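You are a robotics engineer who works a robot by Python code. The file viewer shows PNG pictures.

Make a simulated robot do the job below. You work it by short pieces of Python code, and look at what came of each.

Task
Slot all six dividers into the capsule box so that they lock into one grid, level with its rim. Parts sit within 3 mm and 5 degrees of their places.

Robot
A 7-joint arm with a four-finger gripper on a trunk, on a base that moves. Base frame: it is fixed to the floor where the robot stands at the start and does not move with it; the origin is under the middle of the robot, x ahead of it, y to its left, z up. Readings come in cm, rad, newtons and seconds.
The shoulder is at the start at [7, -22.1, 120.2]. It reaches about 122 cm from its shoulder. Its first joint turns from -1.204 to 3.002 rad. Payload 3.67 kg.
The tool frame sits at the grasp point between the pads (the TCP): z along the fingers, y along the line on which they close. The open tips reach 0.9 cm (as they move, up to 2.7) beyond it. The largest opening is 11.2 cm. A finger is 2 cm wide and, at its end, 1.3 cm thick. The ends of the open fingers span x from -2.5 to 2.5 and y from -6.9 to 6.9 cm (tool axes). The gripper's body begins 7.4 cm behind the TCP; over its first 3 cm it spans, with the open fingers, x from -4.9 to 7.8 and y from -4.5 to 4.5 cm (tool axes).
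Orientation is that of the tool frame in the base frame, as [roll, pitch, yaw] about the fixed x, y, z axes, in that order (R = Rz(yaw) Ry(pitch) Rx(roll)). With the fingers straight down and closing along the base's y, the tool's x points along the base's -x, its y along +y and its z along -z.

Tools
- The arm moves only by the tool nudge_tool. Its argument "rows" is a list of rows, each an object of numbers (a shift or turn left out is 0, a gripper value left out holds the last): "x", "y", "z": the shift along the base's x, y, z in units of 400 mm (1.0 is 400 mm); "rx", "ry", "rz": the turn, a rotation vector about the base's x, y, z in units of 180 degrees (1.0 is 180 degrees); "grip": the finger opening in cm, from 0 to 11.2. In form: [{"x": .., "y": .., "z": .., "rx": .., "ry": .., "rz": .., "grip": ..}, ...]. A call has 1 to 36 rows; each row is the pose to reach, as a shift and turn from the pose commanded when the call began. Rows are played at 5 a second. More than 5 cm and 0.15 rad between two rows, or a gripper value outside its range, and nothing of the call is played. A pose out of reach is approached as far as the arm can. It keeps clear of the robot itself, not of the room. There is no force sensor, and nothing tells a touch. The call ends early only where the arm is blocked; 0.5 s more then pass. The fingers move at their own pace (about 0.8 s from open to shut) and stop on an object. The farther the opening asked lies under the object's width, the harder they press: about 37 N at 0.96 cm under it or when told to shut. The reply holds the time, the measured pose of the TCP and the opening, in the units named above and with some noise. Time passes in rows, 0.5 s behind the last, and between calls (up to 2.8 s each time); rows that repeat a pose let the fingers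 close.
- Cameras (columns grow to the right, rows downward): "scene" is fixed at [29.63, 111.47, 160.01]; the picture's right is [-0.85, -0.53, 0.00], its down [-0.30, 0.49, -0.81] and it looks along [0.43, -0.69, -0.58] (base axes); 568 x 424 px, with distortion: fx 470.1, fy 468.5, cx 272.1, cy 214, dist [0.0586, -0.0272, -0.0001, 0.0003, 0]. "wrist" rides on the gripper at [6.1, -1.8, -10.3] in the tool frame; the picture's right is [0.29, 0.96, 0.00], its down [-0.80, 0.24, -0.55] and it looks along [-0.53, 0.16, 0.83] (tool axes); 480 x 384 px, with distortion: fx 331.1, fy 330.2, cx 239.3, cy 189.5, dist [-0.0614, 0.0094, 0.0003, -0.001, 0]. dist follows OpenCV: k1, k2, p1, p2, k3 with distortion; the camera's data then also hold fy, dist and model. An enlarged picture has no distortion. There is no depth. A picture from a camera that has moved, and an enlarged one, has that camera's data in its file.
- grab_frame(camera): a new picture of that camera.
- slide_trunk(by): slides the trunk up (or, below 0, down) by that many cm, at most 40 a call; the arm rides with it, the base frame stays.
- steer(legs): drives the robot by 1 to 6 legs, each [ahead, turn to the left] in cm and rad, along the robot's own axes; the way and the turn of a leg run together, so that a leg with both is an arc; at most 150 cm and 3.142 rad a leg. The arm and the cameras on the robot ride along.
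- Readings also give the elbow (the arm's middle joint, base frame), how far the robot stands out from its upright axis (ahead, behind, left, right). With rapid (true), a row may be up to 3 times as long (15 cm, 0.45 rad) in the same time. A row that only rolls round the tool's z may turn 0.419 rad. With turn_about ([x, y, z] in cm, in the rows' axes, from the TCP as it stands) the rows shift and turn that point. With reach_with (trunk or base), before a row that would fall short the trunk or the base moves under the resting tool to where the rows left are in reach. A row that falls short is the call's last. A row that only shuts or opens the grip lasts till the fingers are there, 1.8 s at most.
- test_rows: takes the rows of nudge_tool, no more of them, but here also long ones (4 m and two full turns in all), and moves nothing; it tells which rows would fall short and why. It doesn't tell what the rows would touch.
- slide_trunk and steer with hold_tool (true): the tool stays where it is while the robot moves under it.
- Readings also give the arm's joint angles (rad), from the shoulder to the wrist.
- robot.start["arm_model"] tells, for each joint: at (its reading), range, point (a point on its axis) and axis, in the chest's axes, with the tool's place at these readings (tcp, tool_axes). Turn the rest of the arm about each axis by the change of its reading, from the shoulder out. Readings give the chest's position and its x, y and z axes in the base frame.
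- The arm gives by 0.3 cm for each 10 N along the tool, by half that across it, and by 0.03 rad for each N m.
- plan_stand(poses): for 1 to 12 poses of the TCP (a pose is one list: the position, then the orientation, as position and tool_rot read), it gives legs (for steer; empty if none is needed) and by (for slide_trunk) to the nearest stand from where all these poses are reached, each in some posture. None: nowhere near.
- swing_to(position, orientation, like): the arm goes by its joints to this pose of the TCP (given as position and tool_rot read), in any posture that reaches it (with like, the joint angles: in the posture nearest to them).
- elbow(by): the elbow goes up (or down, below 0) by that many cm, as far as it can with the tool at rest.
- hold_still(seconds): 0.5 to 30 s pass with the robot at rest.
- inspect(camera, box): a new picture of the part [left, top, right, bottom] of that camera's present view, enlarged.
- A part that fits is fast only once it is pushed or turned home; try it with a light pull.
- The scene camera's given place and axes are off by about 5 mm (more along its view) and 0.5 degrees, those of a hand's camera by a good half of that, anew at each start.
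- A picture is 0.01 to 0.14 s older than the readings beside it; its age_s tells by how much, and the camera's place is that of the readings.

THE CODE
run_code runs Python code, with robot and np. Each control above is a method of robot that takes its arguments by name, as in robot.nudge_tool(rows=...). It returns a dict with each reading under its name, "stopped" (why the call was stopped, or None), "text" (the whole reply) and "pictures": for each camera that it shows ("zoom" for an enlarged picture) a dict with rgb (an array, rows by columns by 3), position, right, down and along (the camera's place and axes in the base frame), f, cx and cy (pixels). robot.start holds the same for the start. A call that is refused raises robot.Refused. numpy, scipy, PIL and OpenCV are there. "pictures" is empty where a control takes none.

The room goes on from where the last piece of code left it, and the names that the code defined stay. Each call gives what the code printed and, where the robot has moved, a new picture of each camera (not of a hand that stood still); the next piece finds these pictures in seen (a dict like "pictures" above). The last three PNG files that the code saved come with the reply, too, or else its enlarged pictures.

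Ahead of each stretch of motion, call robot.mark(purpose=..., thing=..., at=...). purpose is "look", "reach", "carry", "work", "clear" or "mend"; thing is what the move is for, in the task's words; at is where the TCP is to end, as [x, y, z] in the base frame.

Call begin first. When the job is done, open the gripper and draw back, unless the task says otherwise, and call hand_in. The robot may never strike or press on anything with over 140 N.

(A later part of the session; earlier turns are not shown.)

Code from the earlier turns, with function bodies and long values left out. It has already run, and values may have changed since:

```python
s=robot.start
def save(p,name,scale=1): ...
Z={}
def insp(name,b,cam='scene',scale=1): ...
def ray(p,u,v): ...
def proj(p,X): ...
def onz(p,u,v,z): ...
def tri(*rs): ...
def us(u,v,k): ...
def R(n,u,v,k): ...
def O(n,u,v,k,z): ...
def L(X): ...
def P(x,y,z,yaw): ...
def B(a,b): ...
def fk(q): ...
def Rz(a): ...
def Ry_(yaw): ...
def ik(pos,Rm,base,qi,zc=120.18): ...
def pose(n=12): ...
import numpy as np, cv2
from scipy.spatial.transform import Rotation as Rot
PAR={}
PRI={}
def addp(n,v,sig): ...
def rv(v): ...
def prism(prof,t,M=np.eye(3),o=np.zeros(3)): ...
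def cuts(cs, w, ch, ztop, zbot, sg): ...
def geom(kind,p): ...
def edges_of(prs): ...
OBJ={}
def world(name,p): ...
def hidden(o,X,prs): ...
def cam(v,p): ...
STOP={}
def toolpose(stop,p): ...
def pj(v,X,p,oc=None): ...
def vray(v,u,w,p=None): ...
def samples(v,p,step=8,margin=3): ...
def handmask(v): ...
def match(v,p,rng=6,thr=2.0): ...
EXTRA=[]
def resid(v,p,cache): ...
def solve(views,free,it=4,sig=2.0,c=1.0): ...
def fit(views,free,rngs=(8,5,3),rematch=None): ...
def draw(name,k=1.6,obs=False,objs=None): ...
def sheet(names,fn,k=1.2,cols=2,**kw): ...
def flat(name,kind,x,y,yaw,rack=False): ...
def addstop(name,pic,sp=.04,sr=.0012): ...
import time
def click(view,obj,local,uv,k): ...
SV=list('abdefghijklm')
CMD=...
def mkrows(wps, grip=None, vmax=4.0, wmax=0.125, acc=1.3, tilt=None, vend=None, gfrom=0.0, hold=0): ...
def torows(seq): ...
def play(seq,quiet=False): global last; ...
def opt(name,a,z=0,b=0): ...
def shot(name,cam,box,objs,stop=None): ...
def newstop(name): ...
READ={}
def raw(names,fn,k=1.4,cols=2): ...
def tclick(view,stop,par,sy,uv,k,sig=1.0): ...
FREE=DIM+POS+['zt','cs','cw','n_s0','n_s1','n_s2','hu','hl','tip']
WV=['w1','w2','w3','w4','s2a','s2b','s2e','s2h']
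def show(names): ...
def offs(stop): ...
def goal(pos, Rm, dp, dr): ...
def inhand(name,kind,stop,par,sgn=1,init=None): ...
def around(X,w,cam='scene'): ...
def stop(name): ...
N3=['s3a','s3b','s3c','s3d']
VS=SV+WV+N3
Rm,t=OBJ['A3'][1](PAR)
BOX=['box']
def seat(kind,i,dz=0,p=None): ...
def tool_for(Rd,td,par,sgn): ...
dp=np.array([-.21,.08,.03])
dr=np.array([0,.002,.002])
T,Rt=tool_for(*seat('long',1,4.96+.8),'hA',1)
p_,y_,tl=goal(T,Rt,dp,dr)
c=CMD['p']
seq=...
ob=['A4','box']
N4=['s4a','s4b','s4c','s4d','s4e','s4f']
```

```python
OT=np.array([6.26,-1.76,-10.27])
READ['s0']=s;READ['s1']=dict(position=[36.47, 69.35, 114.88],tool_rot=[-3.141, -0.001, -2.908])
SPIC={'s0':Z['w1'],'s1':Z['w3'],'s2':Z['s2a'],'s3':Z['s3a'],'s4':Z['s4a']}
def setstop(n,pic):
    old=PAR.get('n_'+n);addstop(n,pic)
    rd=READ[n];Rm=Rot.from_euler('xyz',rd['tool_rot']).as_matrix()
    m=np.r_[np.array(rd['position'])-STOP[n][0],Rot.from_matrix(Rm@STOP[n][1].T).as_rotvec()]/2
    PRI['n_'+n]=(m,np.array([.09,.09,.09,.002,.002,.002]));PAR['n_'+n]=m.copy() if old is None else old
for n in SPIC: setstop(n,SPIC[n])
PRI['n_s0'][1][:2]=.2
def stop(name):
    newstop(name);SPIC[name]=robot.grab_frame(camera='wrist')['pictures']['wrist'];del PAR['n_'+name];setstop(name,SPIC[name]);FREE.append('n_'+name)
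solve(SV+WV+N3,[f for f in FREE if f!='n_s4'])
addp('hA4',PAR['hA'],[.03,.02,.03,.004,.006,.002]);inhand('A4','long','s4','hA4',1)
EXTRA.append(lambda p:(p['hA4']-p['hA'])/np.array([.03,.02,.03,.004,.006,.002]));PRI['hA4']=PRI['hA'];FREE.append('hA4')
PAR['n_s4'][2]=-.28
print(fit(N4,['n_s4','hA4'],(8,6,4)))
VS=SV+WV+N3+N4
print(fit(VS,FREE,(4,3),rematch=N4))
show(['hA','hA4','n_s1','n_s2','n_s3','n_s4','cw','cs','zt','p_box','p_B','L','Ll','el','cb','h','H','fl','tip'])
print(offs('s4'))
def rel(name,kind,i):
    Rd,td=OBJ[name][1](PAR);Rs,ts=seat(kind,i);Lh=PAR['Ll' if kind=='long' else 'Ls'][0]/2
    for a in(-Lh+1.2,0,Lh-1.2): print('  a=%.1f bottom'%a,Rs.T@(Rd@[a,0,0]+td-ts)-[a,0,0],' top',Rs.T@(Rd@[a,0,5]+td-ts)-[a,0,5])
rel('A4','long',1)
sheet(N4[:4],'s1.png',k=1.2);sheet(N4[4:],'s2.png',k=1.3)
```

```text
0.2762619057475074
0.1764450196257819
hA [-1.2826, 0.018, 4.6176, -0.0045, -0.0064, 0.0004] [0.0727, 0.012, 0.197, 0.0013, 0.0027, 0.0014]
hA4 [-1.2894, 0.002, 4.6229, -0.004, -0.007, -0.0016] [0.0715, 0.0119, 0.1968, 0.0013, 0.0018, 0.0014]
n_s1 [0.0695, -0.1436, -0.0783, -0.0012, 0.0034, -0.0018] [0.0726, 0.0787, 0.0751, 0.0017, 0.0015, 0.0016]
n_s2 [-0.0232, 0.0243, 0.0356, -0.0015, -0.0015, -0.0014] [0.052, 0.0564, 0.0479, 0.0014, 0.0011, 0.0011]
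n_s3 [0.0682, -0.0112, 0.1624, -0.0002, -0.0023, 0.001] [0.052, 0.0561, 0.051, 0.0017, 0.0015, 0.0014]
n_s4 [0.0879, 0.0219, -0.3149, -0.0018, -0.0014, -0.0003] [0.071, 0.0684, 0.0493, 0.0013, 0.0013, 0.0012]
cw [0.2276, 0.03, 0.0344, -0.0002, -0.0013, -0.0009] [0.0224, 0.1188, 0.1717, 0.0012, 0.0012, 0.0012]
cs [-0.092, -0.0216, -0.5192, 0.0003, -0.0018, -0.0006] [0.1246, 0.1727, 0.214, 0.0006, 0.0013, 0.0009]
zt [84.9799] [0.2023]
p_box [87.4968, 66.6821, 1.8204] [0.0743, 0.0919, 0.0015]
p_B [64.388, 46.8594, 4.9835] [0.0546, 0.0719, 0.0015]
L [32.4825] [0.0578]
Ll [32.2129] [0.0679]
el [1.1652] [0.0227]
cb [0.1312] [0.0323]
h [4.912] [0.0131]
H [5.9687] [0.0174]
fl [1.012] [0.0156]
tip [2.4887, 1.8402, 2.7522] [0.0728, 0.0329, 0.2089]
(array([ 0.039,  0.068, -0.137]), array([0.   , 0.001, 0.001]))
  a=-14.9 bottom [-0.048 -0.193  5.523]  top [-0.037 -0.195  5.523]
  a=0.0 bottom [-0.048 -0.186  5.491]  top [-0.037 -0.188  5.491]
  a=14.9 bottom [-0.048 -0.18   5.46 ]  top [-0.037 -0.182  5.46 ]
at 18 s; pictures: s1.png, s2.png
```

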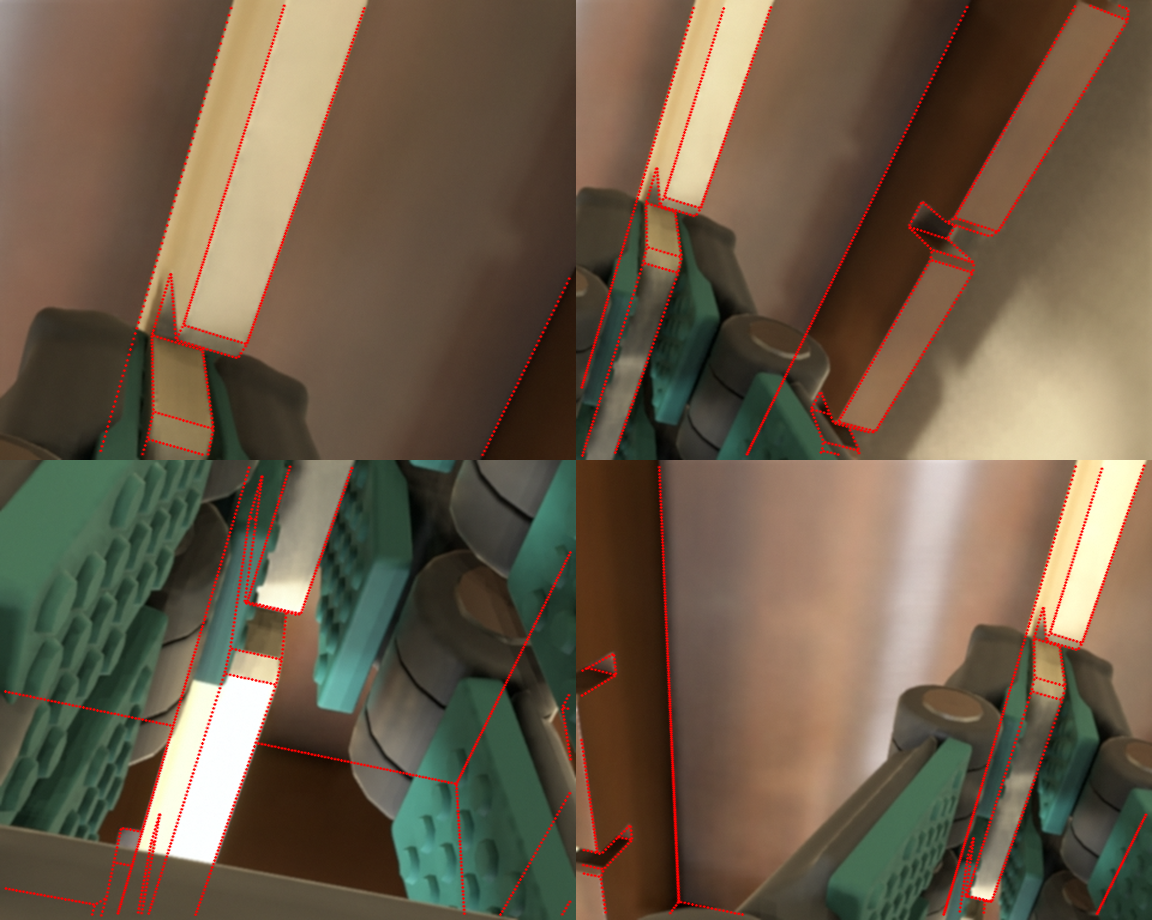

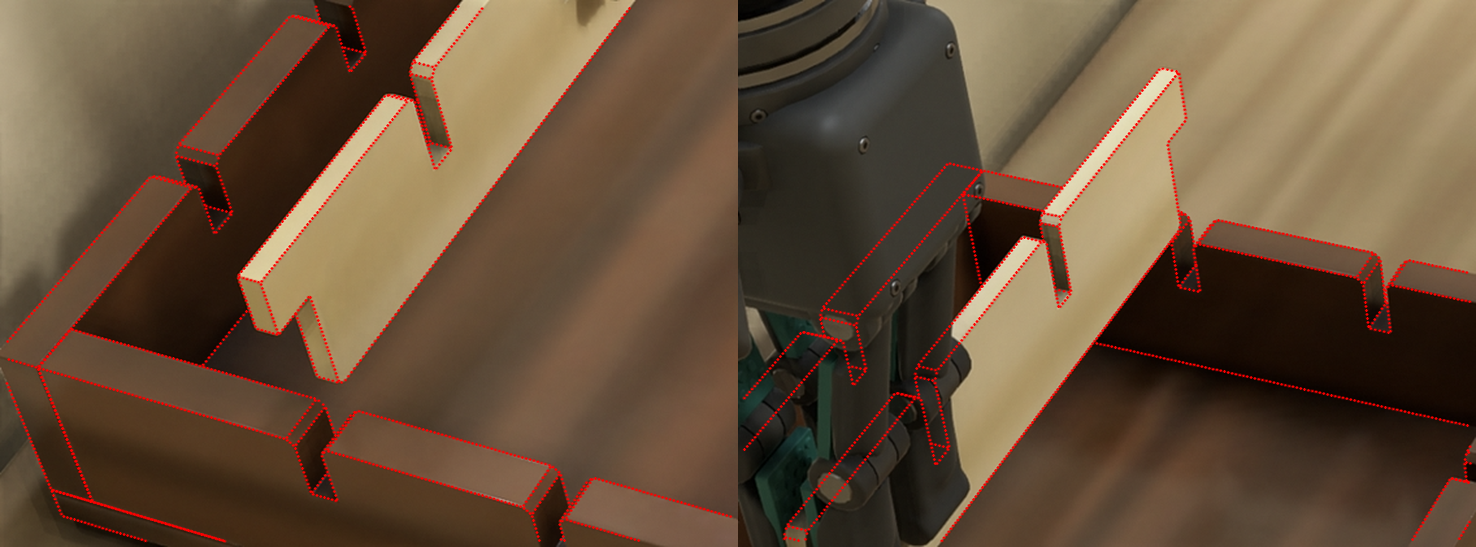

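```python
def corr(name,kind,i,dz,side=(0,0)):
    # command that brings the held divider to its seat + dz
    Rd,td=OBJ[name][1](PAR);Rs,ts=seat(kind,i,dz);ts=ts+Rs@[side[0],side[1],0]
    Rr=Rs@Rd.T;stp=VIEWSTOP[name];Rt,T=toolpose(stp,PAR)
    Tn=ts+Rr@(T-td);p_=CMD['p']+(Tn-T);Rc=Rr@CMD['R']
    yaw=np.degrees(np.arctan2(Rc[1,0],Rc[0,0]));yaw+=360*np.round((CMD['yaw']-yaw)/360)
    return p_,yaw,Rot.from_matrix(Rc@Ry_(yaw).T).as_rotvec()
VIEWSTOP={'A4':'s4'}
p_,y_,tl=corr('A4','long',1,2.25);print(p_-CMD['p'],y_,tl)
seq=mkrows([(*p_[:2],CMD['p'][2]-.45,y_),(*p_,y_)],tilt=tl,acc=.4,vmax=1.2,wmax=.04)
print(np.array([a['p'] for a in seq]))
r=play(seq)
def measure(st,name,kind,prev,par,sgn,others,wb,sa,first=(6,4)):
    global VS
    stop(st);addp(par,PAR[prev],1);PRI[par]=(PRI[prev][0].copy(),PRI[prev][1].copy());inhand(name,kind,st,par,sgn);VIEWSTOP[name]=st;FREE.append(par)
    EXTRA.append(lambda p:(p[par]-p[prev])/np.array([.03,.02,.03,.004,.006,.002]))
    ob=[name]+others;N=[]
    for k,b in enumerate(wb): N.append(shot(st+'w%d'%k,'wrist',b,ob,st))
    for k,a in enumerate(sa): N.append(shot(st+'s%d'%k,'scene',around(opt(name,a,1.5),95),ob))
    return N
WB=[[200,0,360,128],[300,0,480,220],[140,200,290,320],[0,0,160,250]]
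N5=measure('s5','A5','long','hA4','hA5',1,['box'],WB,[13,-11])
PAR['n_s5'][:3]=CMD['p']+offs('s4')[0]*0+np.array([.039,.068,-.137])-STOP['s5'][0]
print(fit(N5,['n_s5','hA5'],(8,5,3)));print(offs('s5'));rel('A5','long',1)
sheet(N5[:4],'s1.png',k=1.0);sheet(N5[4:],'s2.png',k=1.3)
```

```text
[-0.191 -0.01  -3.238] 104.17829378270932 [0.005 0.005 0.   ]
[[89.416 68.392 96.072]
 [89.323 68.387 95.544]
 [89.323 68.387 94.652]
 [89.323 68.387 93.759]
 [89.323 68.387 93.212]
 [89.323 68.387 93.01 ]]
t 19.6 pos [89.25, 68.4, 92.84] err [-0.073  0.013 -0.17 ] rot err [-0.0012, -0.0012, 0.0007] grip 0.57 q [1.759, 0.066, 1.15, 1.223, 1.906, 1.26, -0.52] elbow [73.83, 24.85, 128.51] trunk [-65.0, 19.0]
s5 cam-derived tcp - reading [-0.007 -0.062 -0.138] [0.003, 0.0034, -0.001]
0.2432703707171019
(array([-0.033,  0.117, -0.238]), array([0.001, 0.001, 0.002]))
  a=-14.9 bottom [0.053 0.039 2.194]  top [0.065 0.033 2.194]
  a=0.0 bottom [0.053 0.059 2.158]  top [0.065 0.053 2.158]
  a=14.9 bottom [0.053 0.078 2.122]  top [0.065 0.073 2.122]
at 20 s; pictures: scene, wrist, s1.png, s2.png
```

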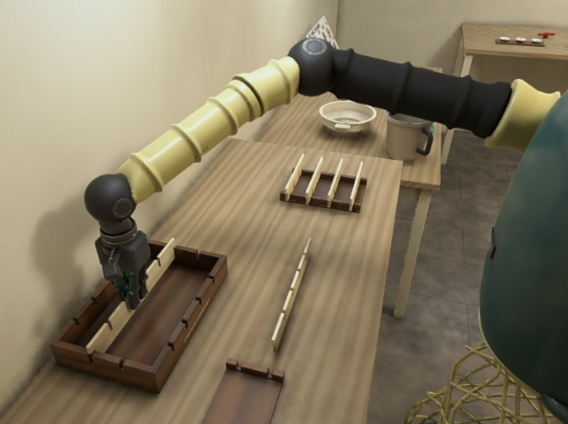

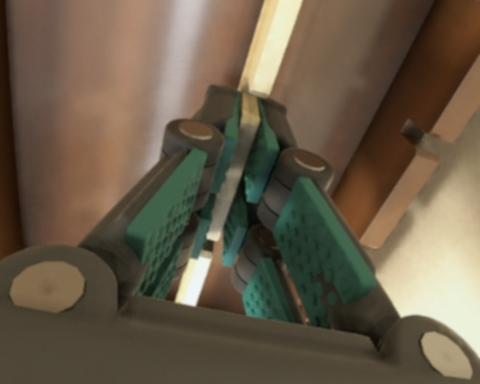

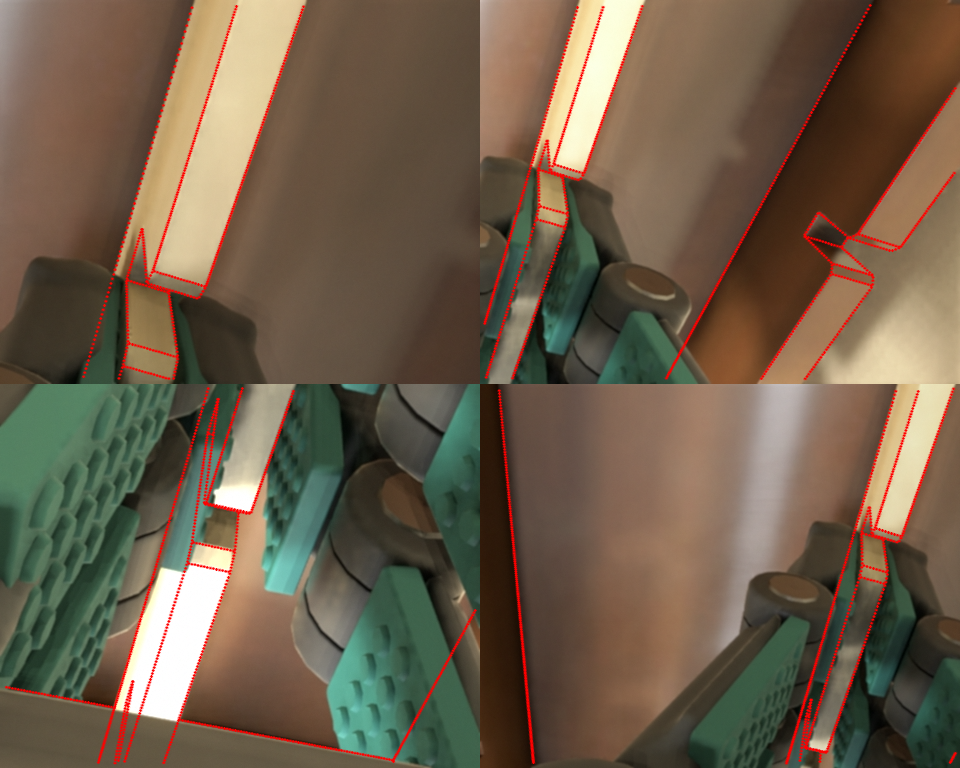

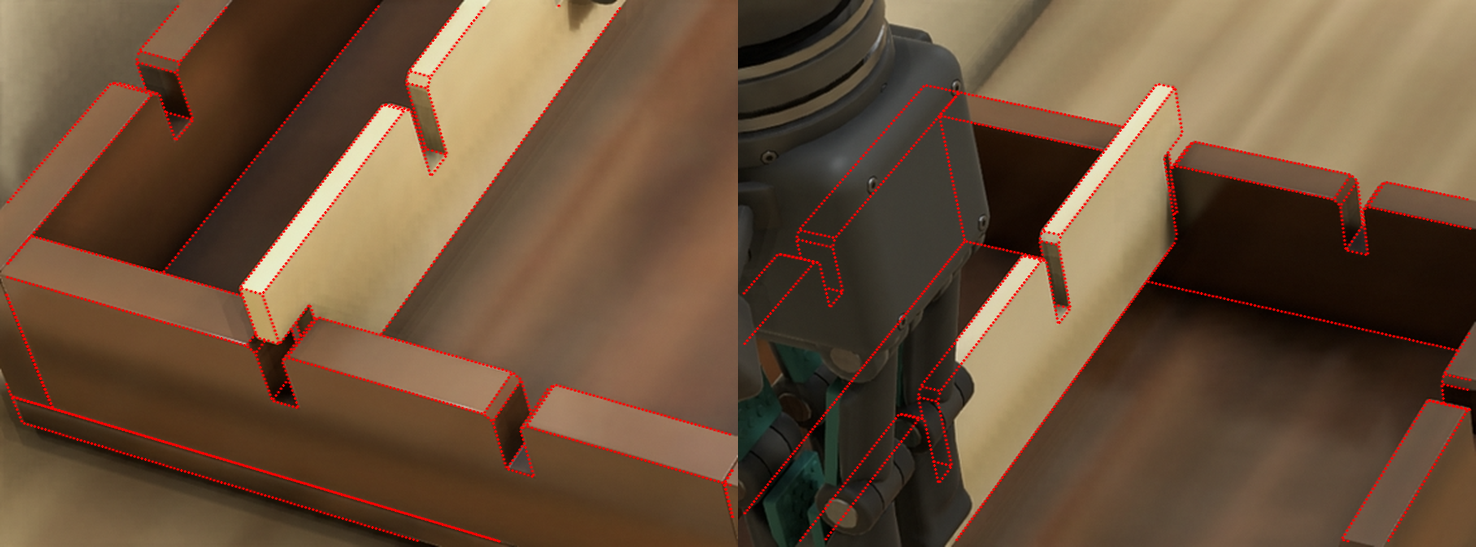

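```python
p_,y_,tl=corr('A5','long',1,-0.12);print(p_-CMD['p'],y_,tl)
seq=mkrows([(*p_[:2],CMD['p'][2]-.4,y_),(*p_,y_)],tilt=tl,acc=.35,vmax=.8,wmax=.03)
r=play(seq)
N6=measure('s6','A6','long','hA5','hA6',1,['box'],WB,[13,-11])
PAR['n_s6'][:3]=CMD['p']+np.array([-.03,.11,-.15])-STOP['s6'][0]
print(fit(N6,['n_s6','hA6'],(8,5,3)));print(offs('s6'));rel('A6','long',1);show(['hA6'])
sheet(N6[4:],'s2.png',k=1.3);raw(N6[4:],'s1.png',1.3)
```

```text
[ 0.069 -0.049 -2.275] 104.1027939693475 [0.008 0.004 0.   ]
t 20.9 pos [89.36, 68.54, 90.8] err [-0.033  0.202  0.065] rot err [-0.0021, 0.0007, 0.0021] grip 0.57 q [1.735, 0.063, 1.14, 1.216, 1.892, 1.239, -0.52] elbow [74.08, 25.18, 127.31] trunk [-65.0, 19.0]
s6 cam-derived tcp - reading [-0.124 -0.225 -0.05 ] [0.0019, 0.0012, -0.0007]
0.2482530720965326
(array([-0.077,  0.106, -0.082]), array([-0.001,  0.   ,  0.003]))
  a=-14.9 bottom [-0.008  0.028  0.05 ]  top [-0.001  0.029  0.05 ]
  a=0.0 bottom [-0.008  0.042  0.029]  top [-0.001  0.043  0.029]
  a=14.9 bottom [-0.008  0.056  0.008]  top [-0.001  0.057  0.008]
hA6 [-1.3017, 0.0022, 4.6231, -0.0032, -0.0091, -0.0015] [0.012, 0.004, 0.0138, 0.0009, 0.0017, 0.0004]
at 21 s; pictures: scene, wrist, s2.png, s1.png
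```

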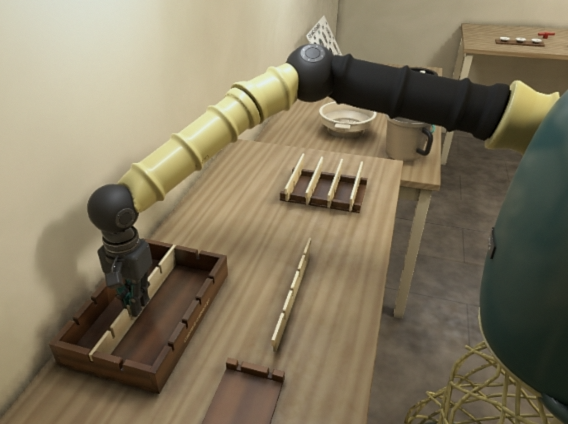

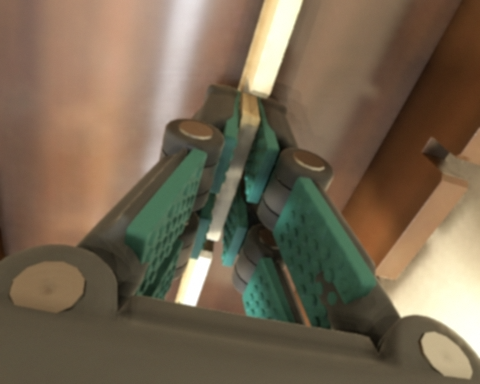

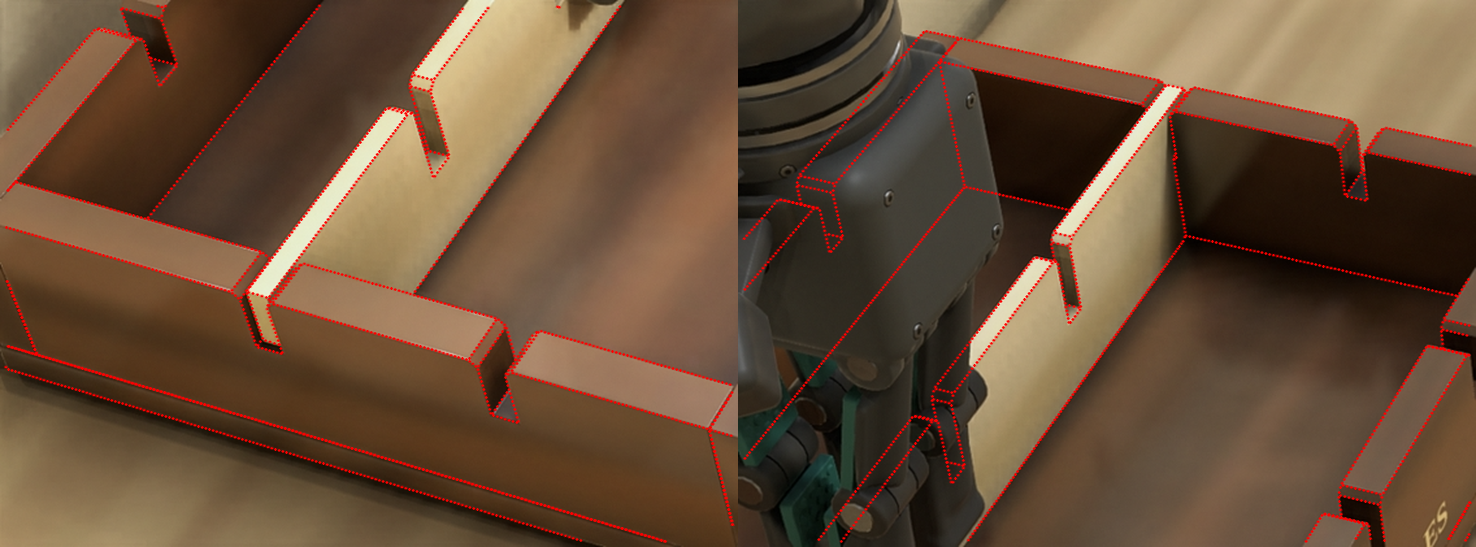

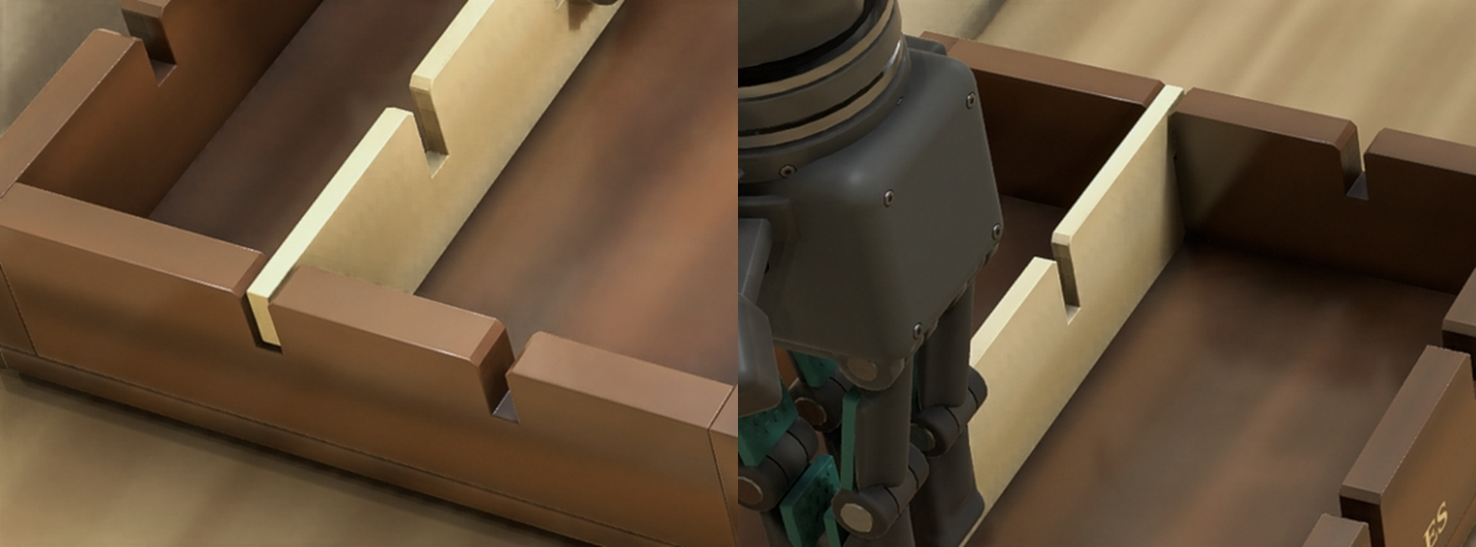

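```python
t0=time.time();VS=VS+N5+N6
print(fit(VS,FREE,(3,),rematch=N5+N6),time.time()-t0);show(['p_B','zt','cw','cs','p_box'])
c=CMD['p'].copy()
robot.mark(purpose='clear',thing='first long divider',at=[float(c[0]),float(c[1]),float(c[2]+5)])
r=play([dict(CMD,g=3.2)]+[dict(a,g=3.2) for a in mkrows([(c[0],c[1],c[2]+5,CMD['yaw'])],grip=3.2,vend=2.5)])
g=opt('B',1.1,PAR['h'][0]-0.3);yawB=np.degrees(PAR['p_B'][2])-180
dp=np.array([-.15,.08,.0]);dr=np.array([0,.002,.002])
p_,y_,tl=goal(g,Ry_(yawB),dp,dr)
robot.mark(purpose='reach',thing='second long divider',at=[float(x) for x in g])
seq=mkrows([(c[0]-5,c[1]-4,c[2]+6.8,y_),(p_[0]+2,p_[1]+1.6,p_[2]+6.5,y_),(p_[0],p_[1],p_[2]+4.2,y_)],tilt=tl,vend=.8)
r=play(seq)
```

```text
0.186342934422543 4.996557950973511
p_B [64.3671, 46.8577, 4.9831] [0.0476, 0.0665, 0.0012]
zt [85.0665] [0.1756]
cw [0.2312, 0.0343, 0.0393, -0.0001, -0.0016, -0.001] [0.0214, 0.1065, 0.1511, 0.001, 0.001, 0.001]
cs [-0.1206, -0.0313, -0.4355, 0.0006, -0.0013, -0.0006] [0.1032, 0.151, 0.1854, 0.0005, 0.0011, 0.0008]
p_box [87.4485, 66.6435, 1.8202] [0.0511, 0.0767, 0.0012]
t 22.7 pos [89.38, 68.46, 95.69] err [-0.013  0.122 -0.045] rot err [-0.0021, 0.0007, 0.0021] grip 3.2 q [1.785, 0.075, 1.168, 1.229, 1.92, 1.288, -0.524] elbow [73.57, 24.48, 129.92] trunk [-65.0, 19.0]
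t 25.8 pos [64.75, 45.85, 93.73] err [-0.061  0.132 -0.138] rot err [-0.0005, 0.0002, -0.0015] grip 3.2 q [1.972, 0.471, 1.047, 2.182, 1.691, 1.105, -0.016] elbow [71.88, 3.21, 136.81] trunk [-65.0, 19.0]
at 26 s; pictures: scene, wrist
```

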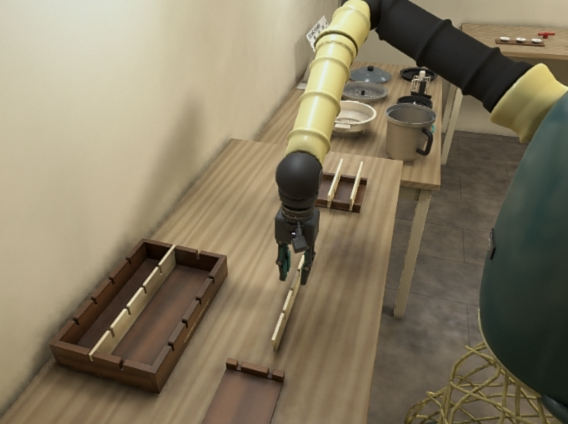

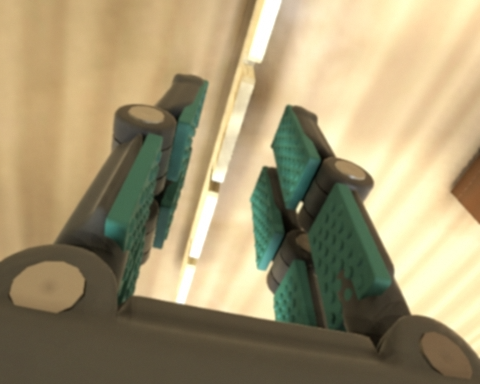

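```python
def placed(name,kind,i):
    addp('d_'+name,np.zeros(6),[.15,.1,.15,.03,.004,.004])
    def fn(p):
        Rs,ts=seat(kind,i,0,p);return Rs@rv(p['d_'+name][3:]),ts+Rs@p['d_'+name][:3]
    OBJ[name]=(kind,fn)
placed('PA','long',1)
stop('s7')
N7=[shot('s7a','wrist',[160,0,360,160],['B'],'s7'),shot('s7b','wrist',[120,150,320,310],['B'],'s7'),shot('s7c','wrist',[360,140,480,240],['box'],'s7')]
PAR['n_s7'][:3]=(PAR['n_s7'][:3]+CMD['p']+dp-STOP['s7'][0])/2
print(fit(N7,['n_s7'],(8,5,3)));print(offs('s7'))
Rt,T=toolpose('s7',PAR);print('grasp point in tool',Rt.T@(opt('B',1.1,PAR['h'][0]-0.3)-T))
shot('bx1','scene',[50,300,145,371],['box','PA']);shot('bx2','scene',[120,225,215,296],['box','PA'])
sheet(N7[:2]+['bx1','bx2'],'s1.png',k=1.2)
```

```text
s7 cam-derived tcp - reading [-0.148 -0.149 -0.031] [0.0021, 0.0007, -0.0016]
0.243675456567923
(array([-0.101,  0.084, -0.129]), array([-0.001,  0.002, -0.001]))
grasp point in tool [ 0.013 -0.046  4.071]
at 26 s; pictures: s1.png
```

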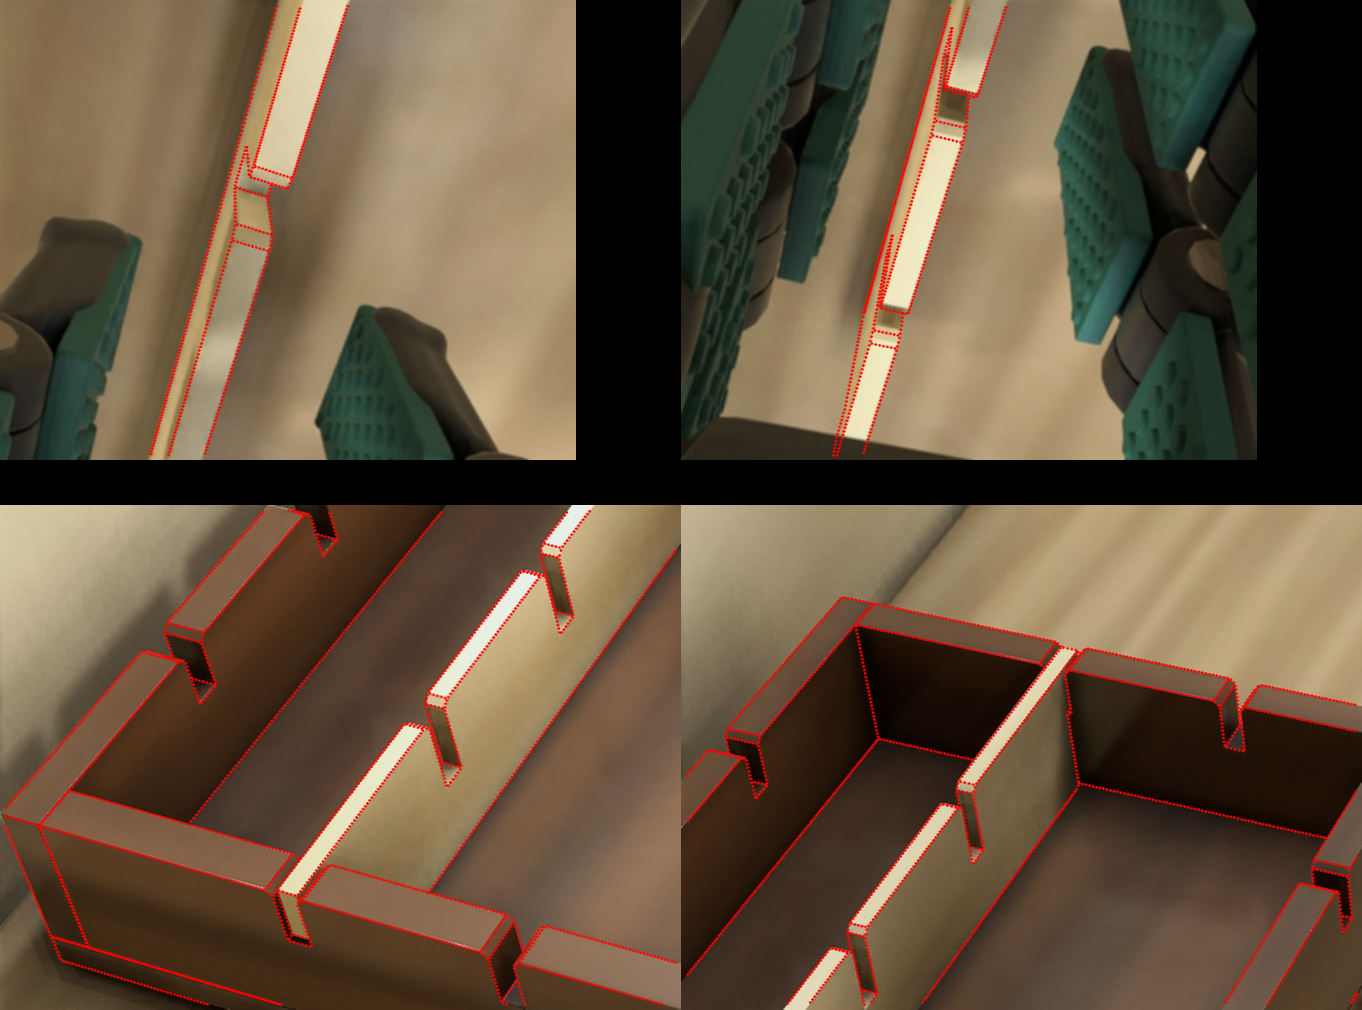

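```python
dp,dr=offs('s7');g=opt('B',1.1,PAR['h'][0]-0.3)
p_,y_,tl=goal(g,Ry_(yawB),dp,dr)
seq=mkrows([(*p_,y_)],tilt=tl,acc=1.0,vend=.7);seq+=[dict(seq[-1],g=0.0)]
r=play(seq)
stop('s8');inhand('B8','long','s8','hB',-1,[1.1,0,4.62,0,0,0]);FREE.append('hB');VIEWSTOP['B8']='s8'
N8=[shot('s8a','wrist',WB[0],['B8'],'s8'),shot('s8b','wrist',WB[2],['B8'],'s8'),shot('s8c','wrist',[360,100,480,240],['box'],'s8'),shot('s8d','scene',around(opt('B8',-9,2),95),['B8'])]
PAR['n_s8'][:3]=CMD['p']+dp-STOP['s8'][0]
print(fit(N8,['n_s8','hB'],(8,5,3)));print(offs('s8'));show(['hB'])
sheet(N8,'s1.png',k=1.1)
dp=np.array([-.03,.1,-.18]);dr=np.array([0,.001,.001])
T,Rt=tool_for(*seat('long',0,4.96+.7),'hB',-1)
yw=CMD['yaw'];CMD['yaw']=-75;p_,y_,tl=goal(T,Rt,dp,dr);CMD['yaw']=yw;print(p_,y_,tl)
c=CMD['p']
seq=mkrows([(c[0],c[1],c[2]+6,yw-3),(c[0]+1,c[1]+1.5,c[2]+10,yw-25),(c[0]+7,c[1]+9,c[2]+10.3,15),(p_[0]-3.5,p_[1]-2.5,p_[2]+3,y_+16),(*p_,y_)],tilt=tl,vend=.6,wmax=.14)
nrm=np.array([.964,.266,0])
print(len(seq),[round(max((a['p']+s_*a['R'][:,0]*17.3)@nrm for s_ in(1,-1)),1) for a in seq]);print([round(a['p'][2],1) for a in seq])
print(robot.test_rows(rows=torows(seq))['text'])
```

```text
t 27.6 pos [64.74, 45.74, 89.77] err [-0.022  0.026 -0.027] rot err [0.0003, 0.001, 0.0026] grip 0.6 q [1.925, 0.45, 1.007, 2.171, 1.623, 1.065, 0.005] elbow [72.78, 4.33, 135.28] trunk [-65.0, 19.0]
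s8 cam-derived tcp - reading [ 0.221 -0.127  0.028] [0.0031, -0.0002, -0.001]
0.15943470800547604
(array([-0.06 ,  0.052, -0.111]), array([-0.   ,  0.003,  0.003]))
hB [0.9487, 0.0063, 4.8286, -0.0038, -0.0001, 0.001] [0.0272, 0.0049, 0.0306, 0.001, 0.0036, 0.0005]
[83.37  66.476 96.737] -75.71078190863871 [ 0.001 -0.005  0.   ]
29 [np.float64(74.6), np.float64(74.7), np.float64(75.4), np.float64(78.0), np.float64(80.8), np.float64(83.6), np.float64(86.4), np.float64(89.0), np.float64(91.6), np.float64(94.0), np.float64(96.2), np.float64(98.0), np.float64(99.6), np.float64(100.9), np.float64(101.7), np.float64(102.2), np.float64(102.4), np.float64(102.3), np.float64(101.9), np.float64(101.4), np.float64(100.6), np.float64(99.8), np.float64(99.0), np.float64(98.3), np.float64(98.0), np.float64(97.8), np.float64(97.8), np.float64(98.0), np.float64(98.4)]
[np.float64(90.5), np.float64(92.4), np.float64(95.6), np.float64(98.2), np.float64(99.4), np.float64(99.8), np.float64(99.9), np.float64(99.9), np.float64(100.0), np.float64(100.0), np.float64(100.1), np.float64(100.1), np.float64(100.1), np.float64(100.1), np.float64(100.1), np.float64(100.1), np.float64(100.1), np.float64(100.1), np.float64(100.0), np.float64(100.0), np.float64(99.9), np.float64(99.9), np.float64(99.8), np.float64(99.7), np.float64(99.0), np.float64(98.0), np.float64(97.3), np.float64(96.9), np.float64(96.7)]
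would fall short: row 28, 29 (row 28: joint 7 at its end (1 is at the shoulder); short by 0.1 cm and 0.471 rad; another posture of the arm reaches the last pose; with reach_with the robot looks for a place from which the rows are in reach)
at 28 s; pictures: scene, wrist, s1.png
```

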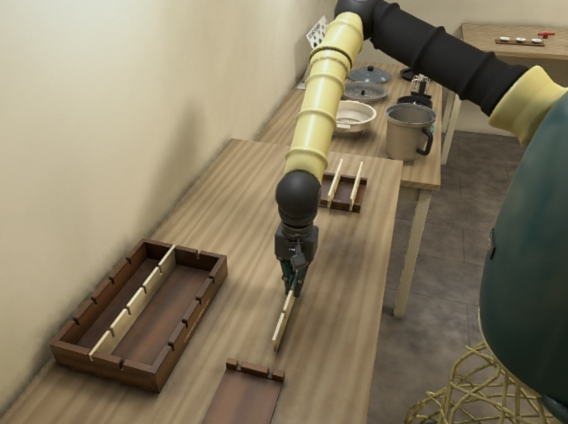

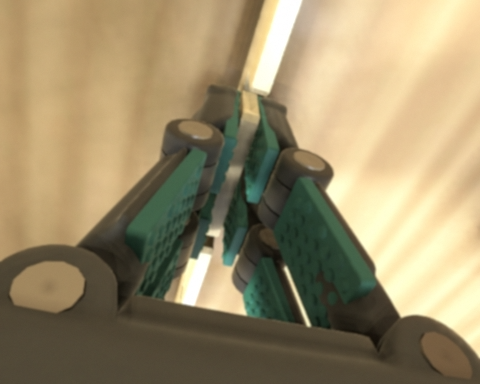

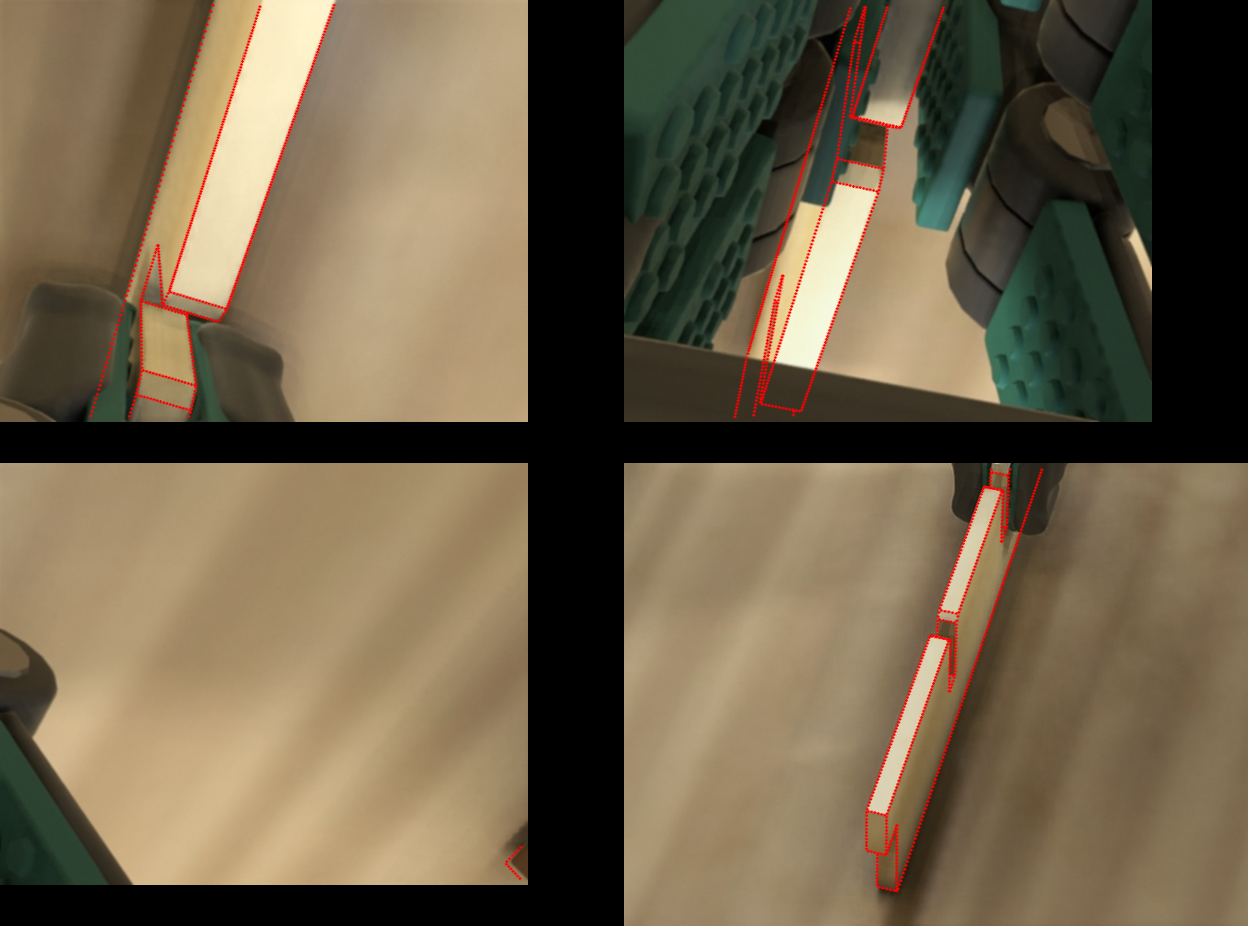

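```python
def torows(seq):
    rows=[];pr=np.zeros(3)
    for a in seq:
        d=(a['p']-CMD['p'])/40;r=Rot.from_matrix(a['R']@CMD['R'].T).as_rotvec();n=np.linalg.norm(r)
        if n>1e-6:
            r2=r*(n-2*np.pi)/n
            if np.linalg.norm(r2-pr)<np.linalg.norm(r-pr): r=r2
        pr=r;r=r/np.pi
        rows.append(dict(x=float(d[0]),y=float(d[1]),z=float(d[2]),rx=float(r[0]),ry=float(r[1]),rz=float(r[2]),grip=float(a['g'])))
    return rows
rw=torows(seq);print([round(a['rz'],3) for a in rw],rw[-1])
print(robot.test_rows(rows=rw)['text'])
```

```text
[-0.0, -0.003, -0.015, -0.057, -0.101, -0.145, -0.189, -0.232, -0.276, -0.32, -0.364, -0.408, -0.452, -0.495, -0.539, -0.583, -0.627, -0.671, -0.715, -0.759, -0.802, -0.846, -0.888, -0.924, -0.954, -0.977, -0.993, -1.003, -1.007] {'x': 0.4651966955311078, 'y': 0.5190699345776834, 'z': 0.1734919453113264, 'rx': 0.003481810631840979, 'ry': 0.0009766213316895374, 'rz': -1.007073008594655, 'grip': 0.0}
every row is in reach
at 28 s; pictures: scene, wrist
```

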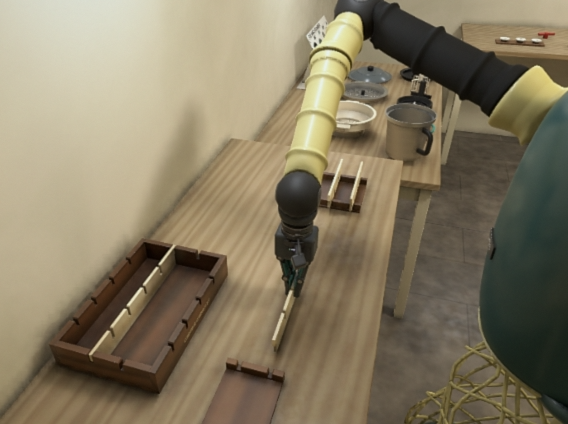

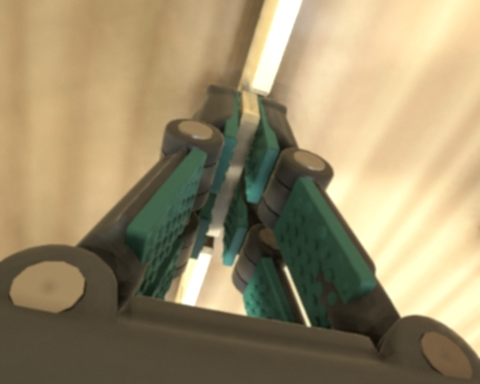

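```python
robot.mark(purpose='carry',thing='second long divider',at=[float(T[0]),float(T[1]),float(T[2]-5.66)])
r=play(seq)
N9=measure('s9','B9','long','hB','hB9',-1,['box','PA'],WB,[13,-11])
PAR['n_s9'][:3]=(PAR['n_s9'][:3]+CMD['p']+dp-STOP['s9'][0])/2
sheet(N9[:4],'s1.png',k=1.2);sheet(N9[4:],'s2.png',k=1.3)
```

```text
t 33.8 pos [83.26, 66.53, 96.64] err [-0.11   0.054 -0.097] rot err [-0.0029, 0.0005, -0.0006] grip 0.6 q [2.059, -0.01, 0.833, 1.438, 2.264, 1.011, 2.606] elbow [68.71, 27.26, 142.61] trunk [-65.0, 19.0]
s9 cam-derived tcp - reading [-0.277 -0.001 -0.04 ] [0.0009, -0.0009, -0.0017]
at 34 s; pictures: scene, wrist, s1.png, s2.png
```

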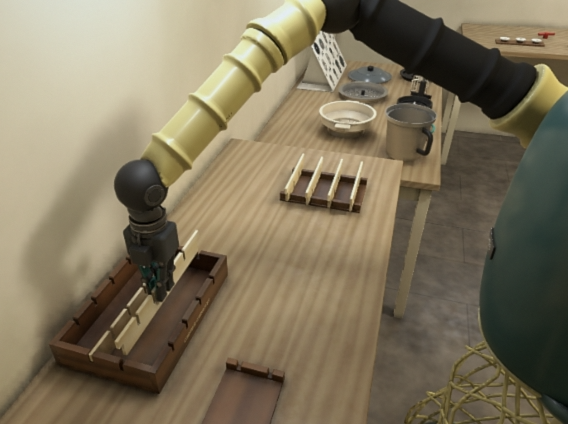

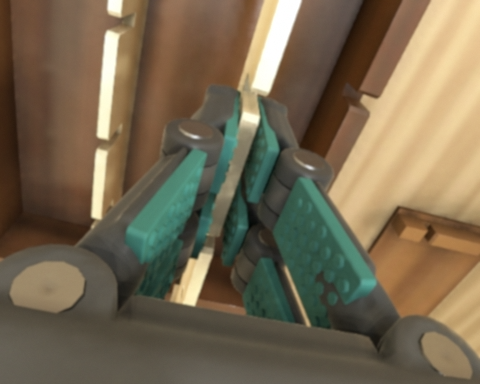

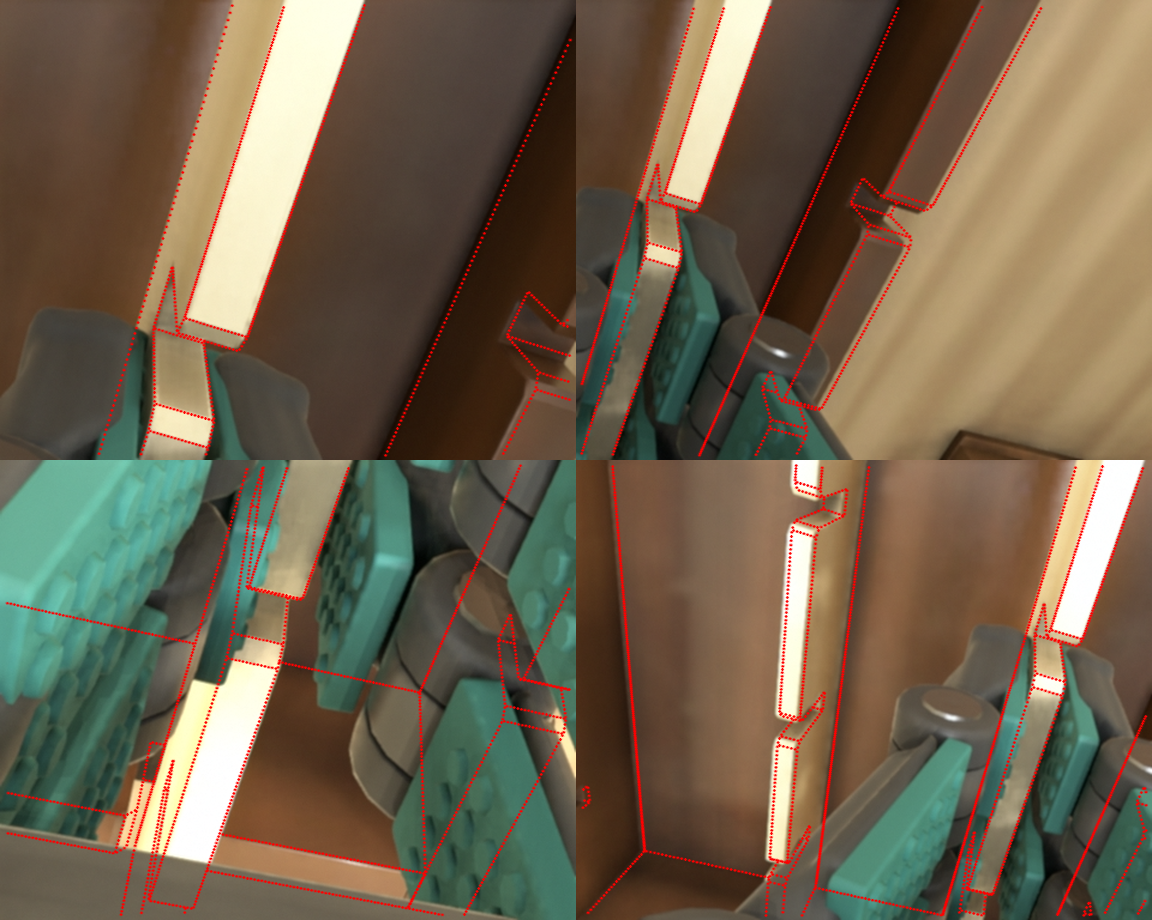

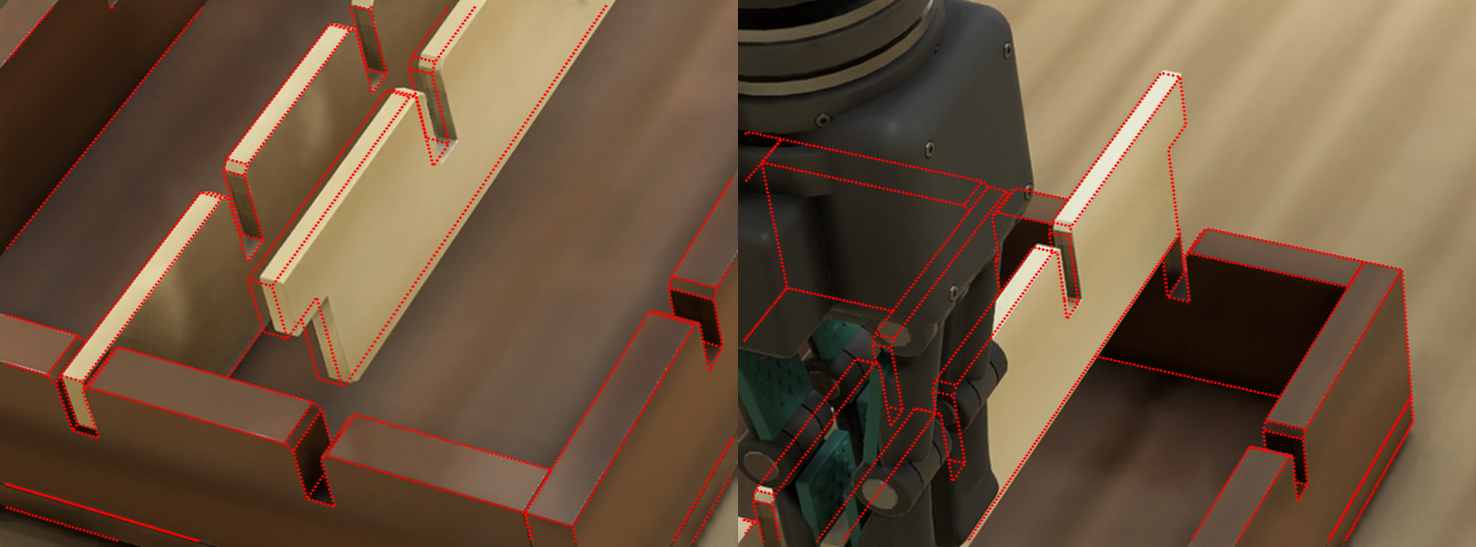

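```python
FREE.append('d_PA')
print(fit(N9[:4],['n_s9'],(10,6)))
print(fit(N9,['n_s9','hB9'],(10,6,4)))
VS=VS+N7+N8+N9+['bx1','bx2']
print(fit(VS,FREE,(4,3),rematch=N9+['bx1','bx2']))
show(['hB','hB9','n_s9','cw','cs','zt','p_box','d_PA','p_S1','p_S4','zr','L','Ll','Ls','W','h','H','fl'])
print(offs('s9'));rel('B9','long',0)
sheet(N9[:4],'s1.png',k=1.2);sheet(N9[4:],'s2.png',k=1.3)
```

```text
0.45315149455236203
0.23352866313577983
0.18558701463485747
hB [1.0225, 0.0069, 4.7806, -0.0037, 0.0001, 0.0006] [0.0441, 0.0093, 0.1552, 0.0011, 0.0027, 0.0011]
hB9 [1.0224, 0.0057, 4.787, -0.0027, -0.0003, -0.0023] [0.0415, 0.0092, 0.1546, 0.0011, 0.0016, 0.001]
n_s9 [-0.008, -0.1859, -0.0628, -0.0003, 0.0022, 0.0022] [0.0433, 0.0729, 0.0332, 0.0011, 0.0011, 0.0009]
cw [0.2496, 0.0072, -0.047, -0.0005, -0.0015, -0.0011] [0.0157, 0.0905, 0.1317, 0.0009, 0.0008, 0.0009]
cs [-0.1706, -0.0288, -0.568, 0.0008, -0.0009, -0.0004] [0.0917, 0.1347, 0.1587, 0.0004, 0.0009, 0.0007]
zt [85.1257] [0.1575]
p_box [87.4447, 66.706, 1.8198] [0.0409, 0.046, 0.0011]
d_PA [0.0082, 0.0294, 0.0158, 0.0007, 0.0001, 0.0013] [0.0156, 0.0136, 0.02, 0.002, 0.0014, 0.0009]
p_S1 [87.0486, 6.2788, 1.8384] [0.1612, 0.2815, 0.0014]
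p_S4 [69.6246, 1.4898, 4.9797] [0.1222, 0.2932, 0.0013]
zr [0.7544] [0.1832]
L [32.4643] [0.0442]
Ll [32.2164] [0.0502]
Ls [21.283] [0.0852]
W [21.4075] [0.03]
h [4.9097] [0.0102]
H [5.9508] [0.0124]
fl [0.9964] [0.0098]
(array([-0.185,  0.137, -0.12 ]), array([-0.002,  0.002,  0.003]))
  a=-14.9 bottom [-0.071  0.066  5.732]  top [-0.063  0.064  5.732]
  a=0.0 bottom [-0.071  0.155  5.709]  top [-0.063  0.153  5.709]
  a=14.9 bottom [-0.071  0.244  5.687]  top [-0.064  0.242  5.687]
at 34 s; pictures: s1.png, s2.png
```

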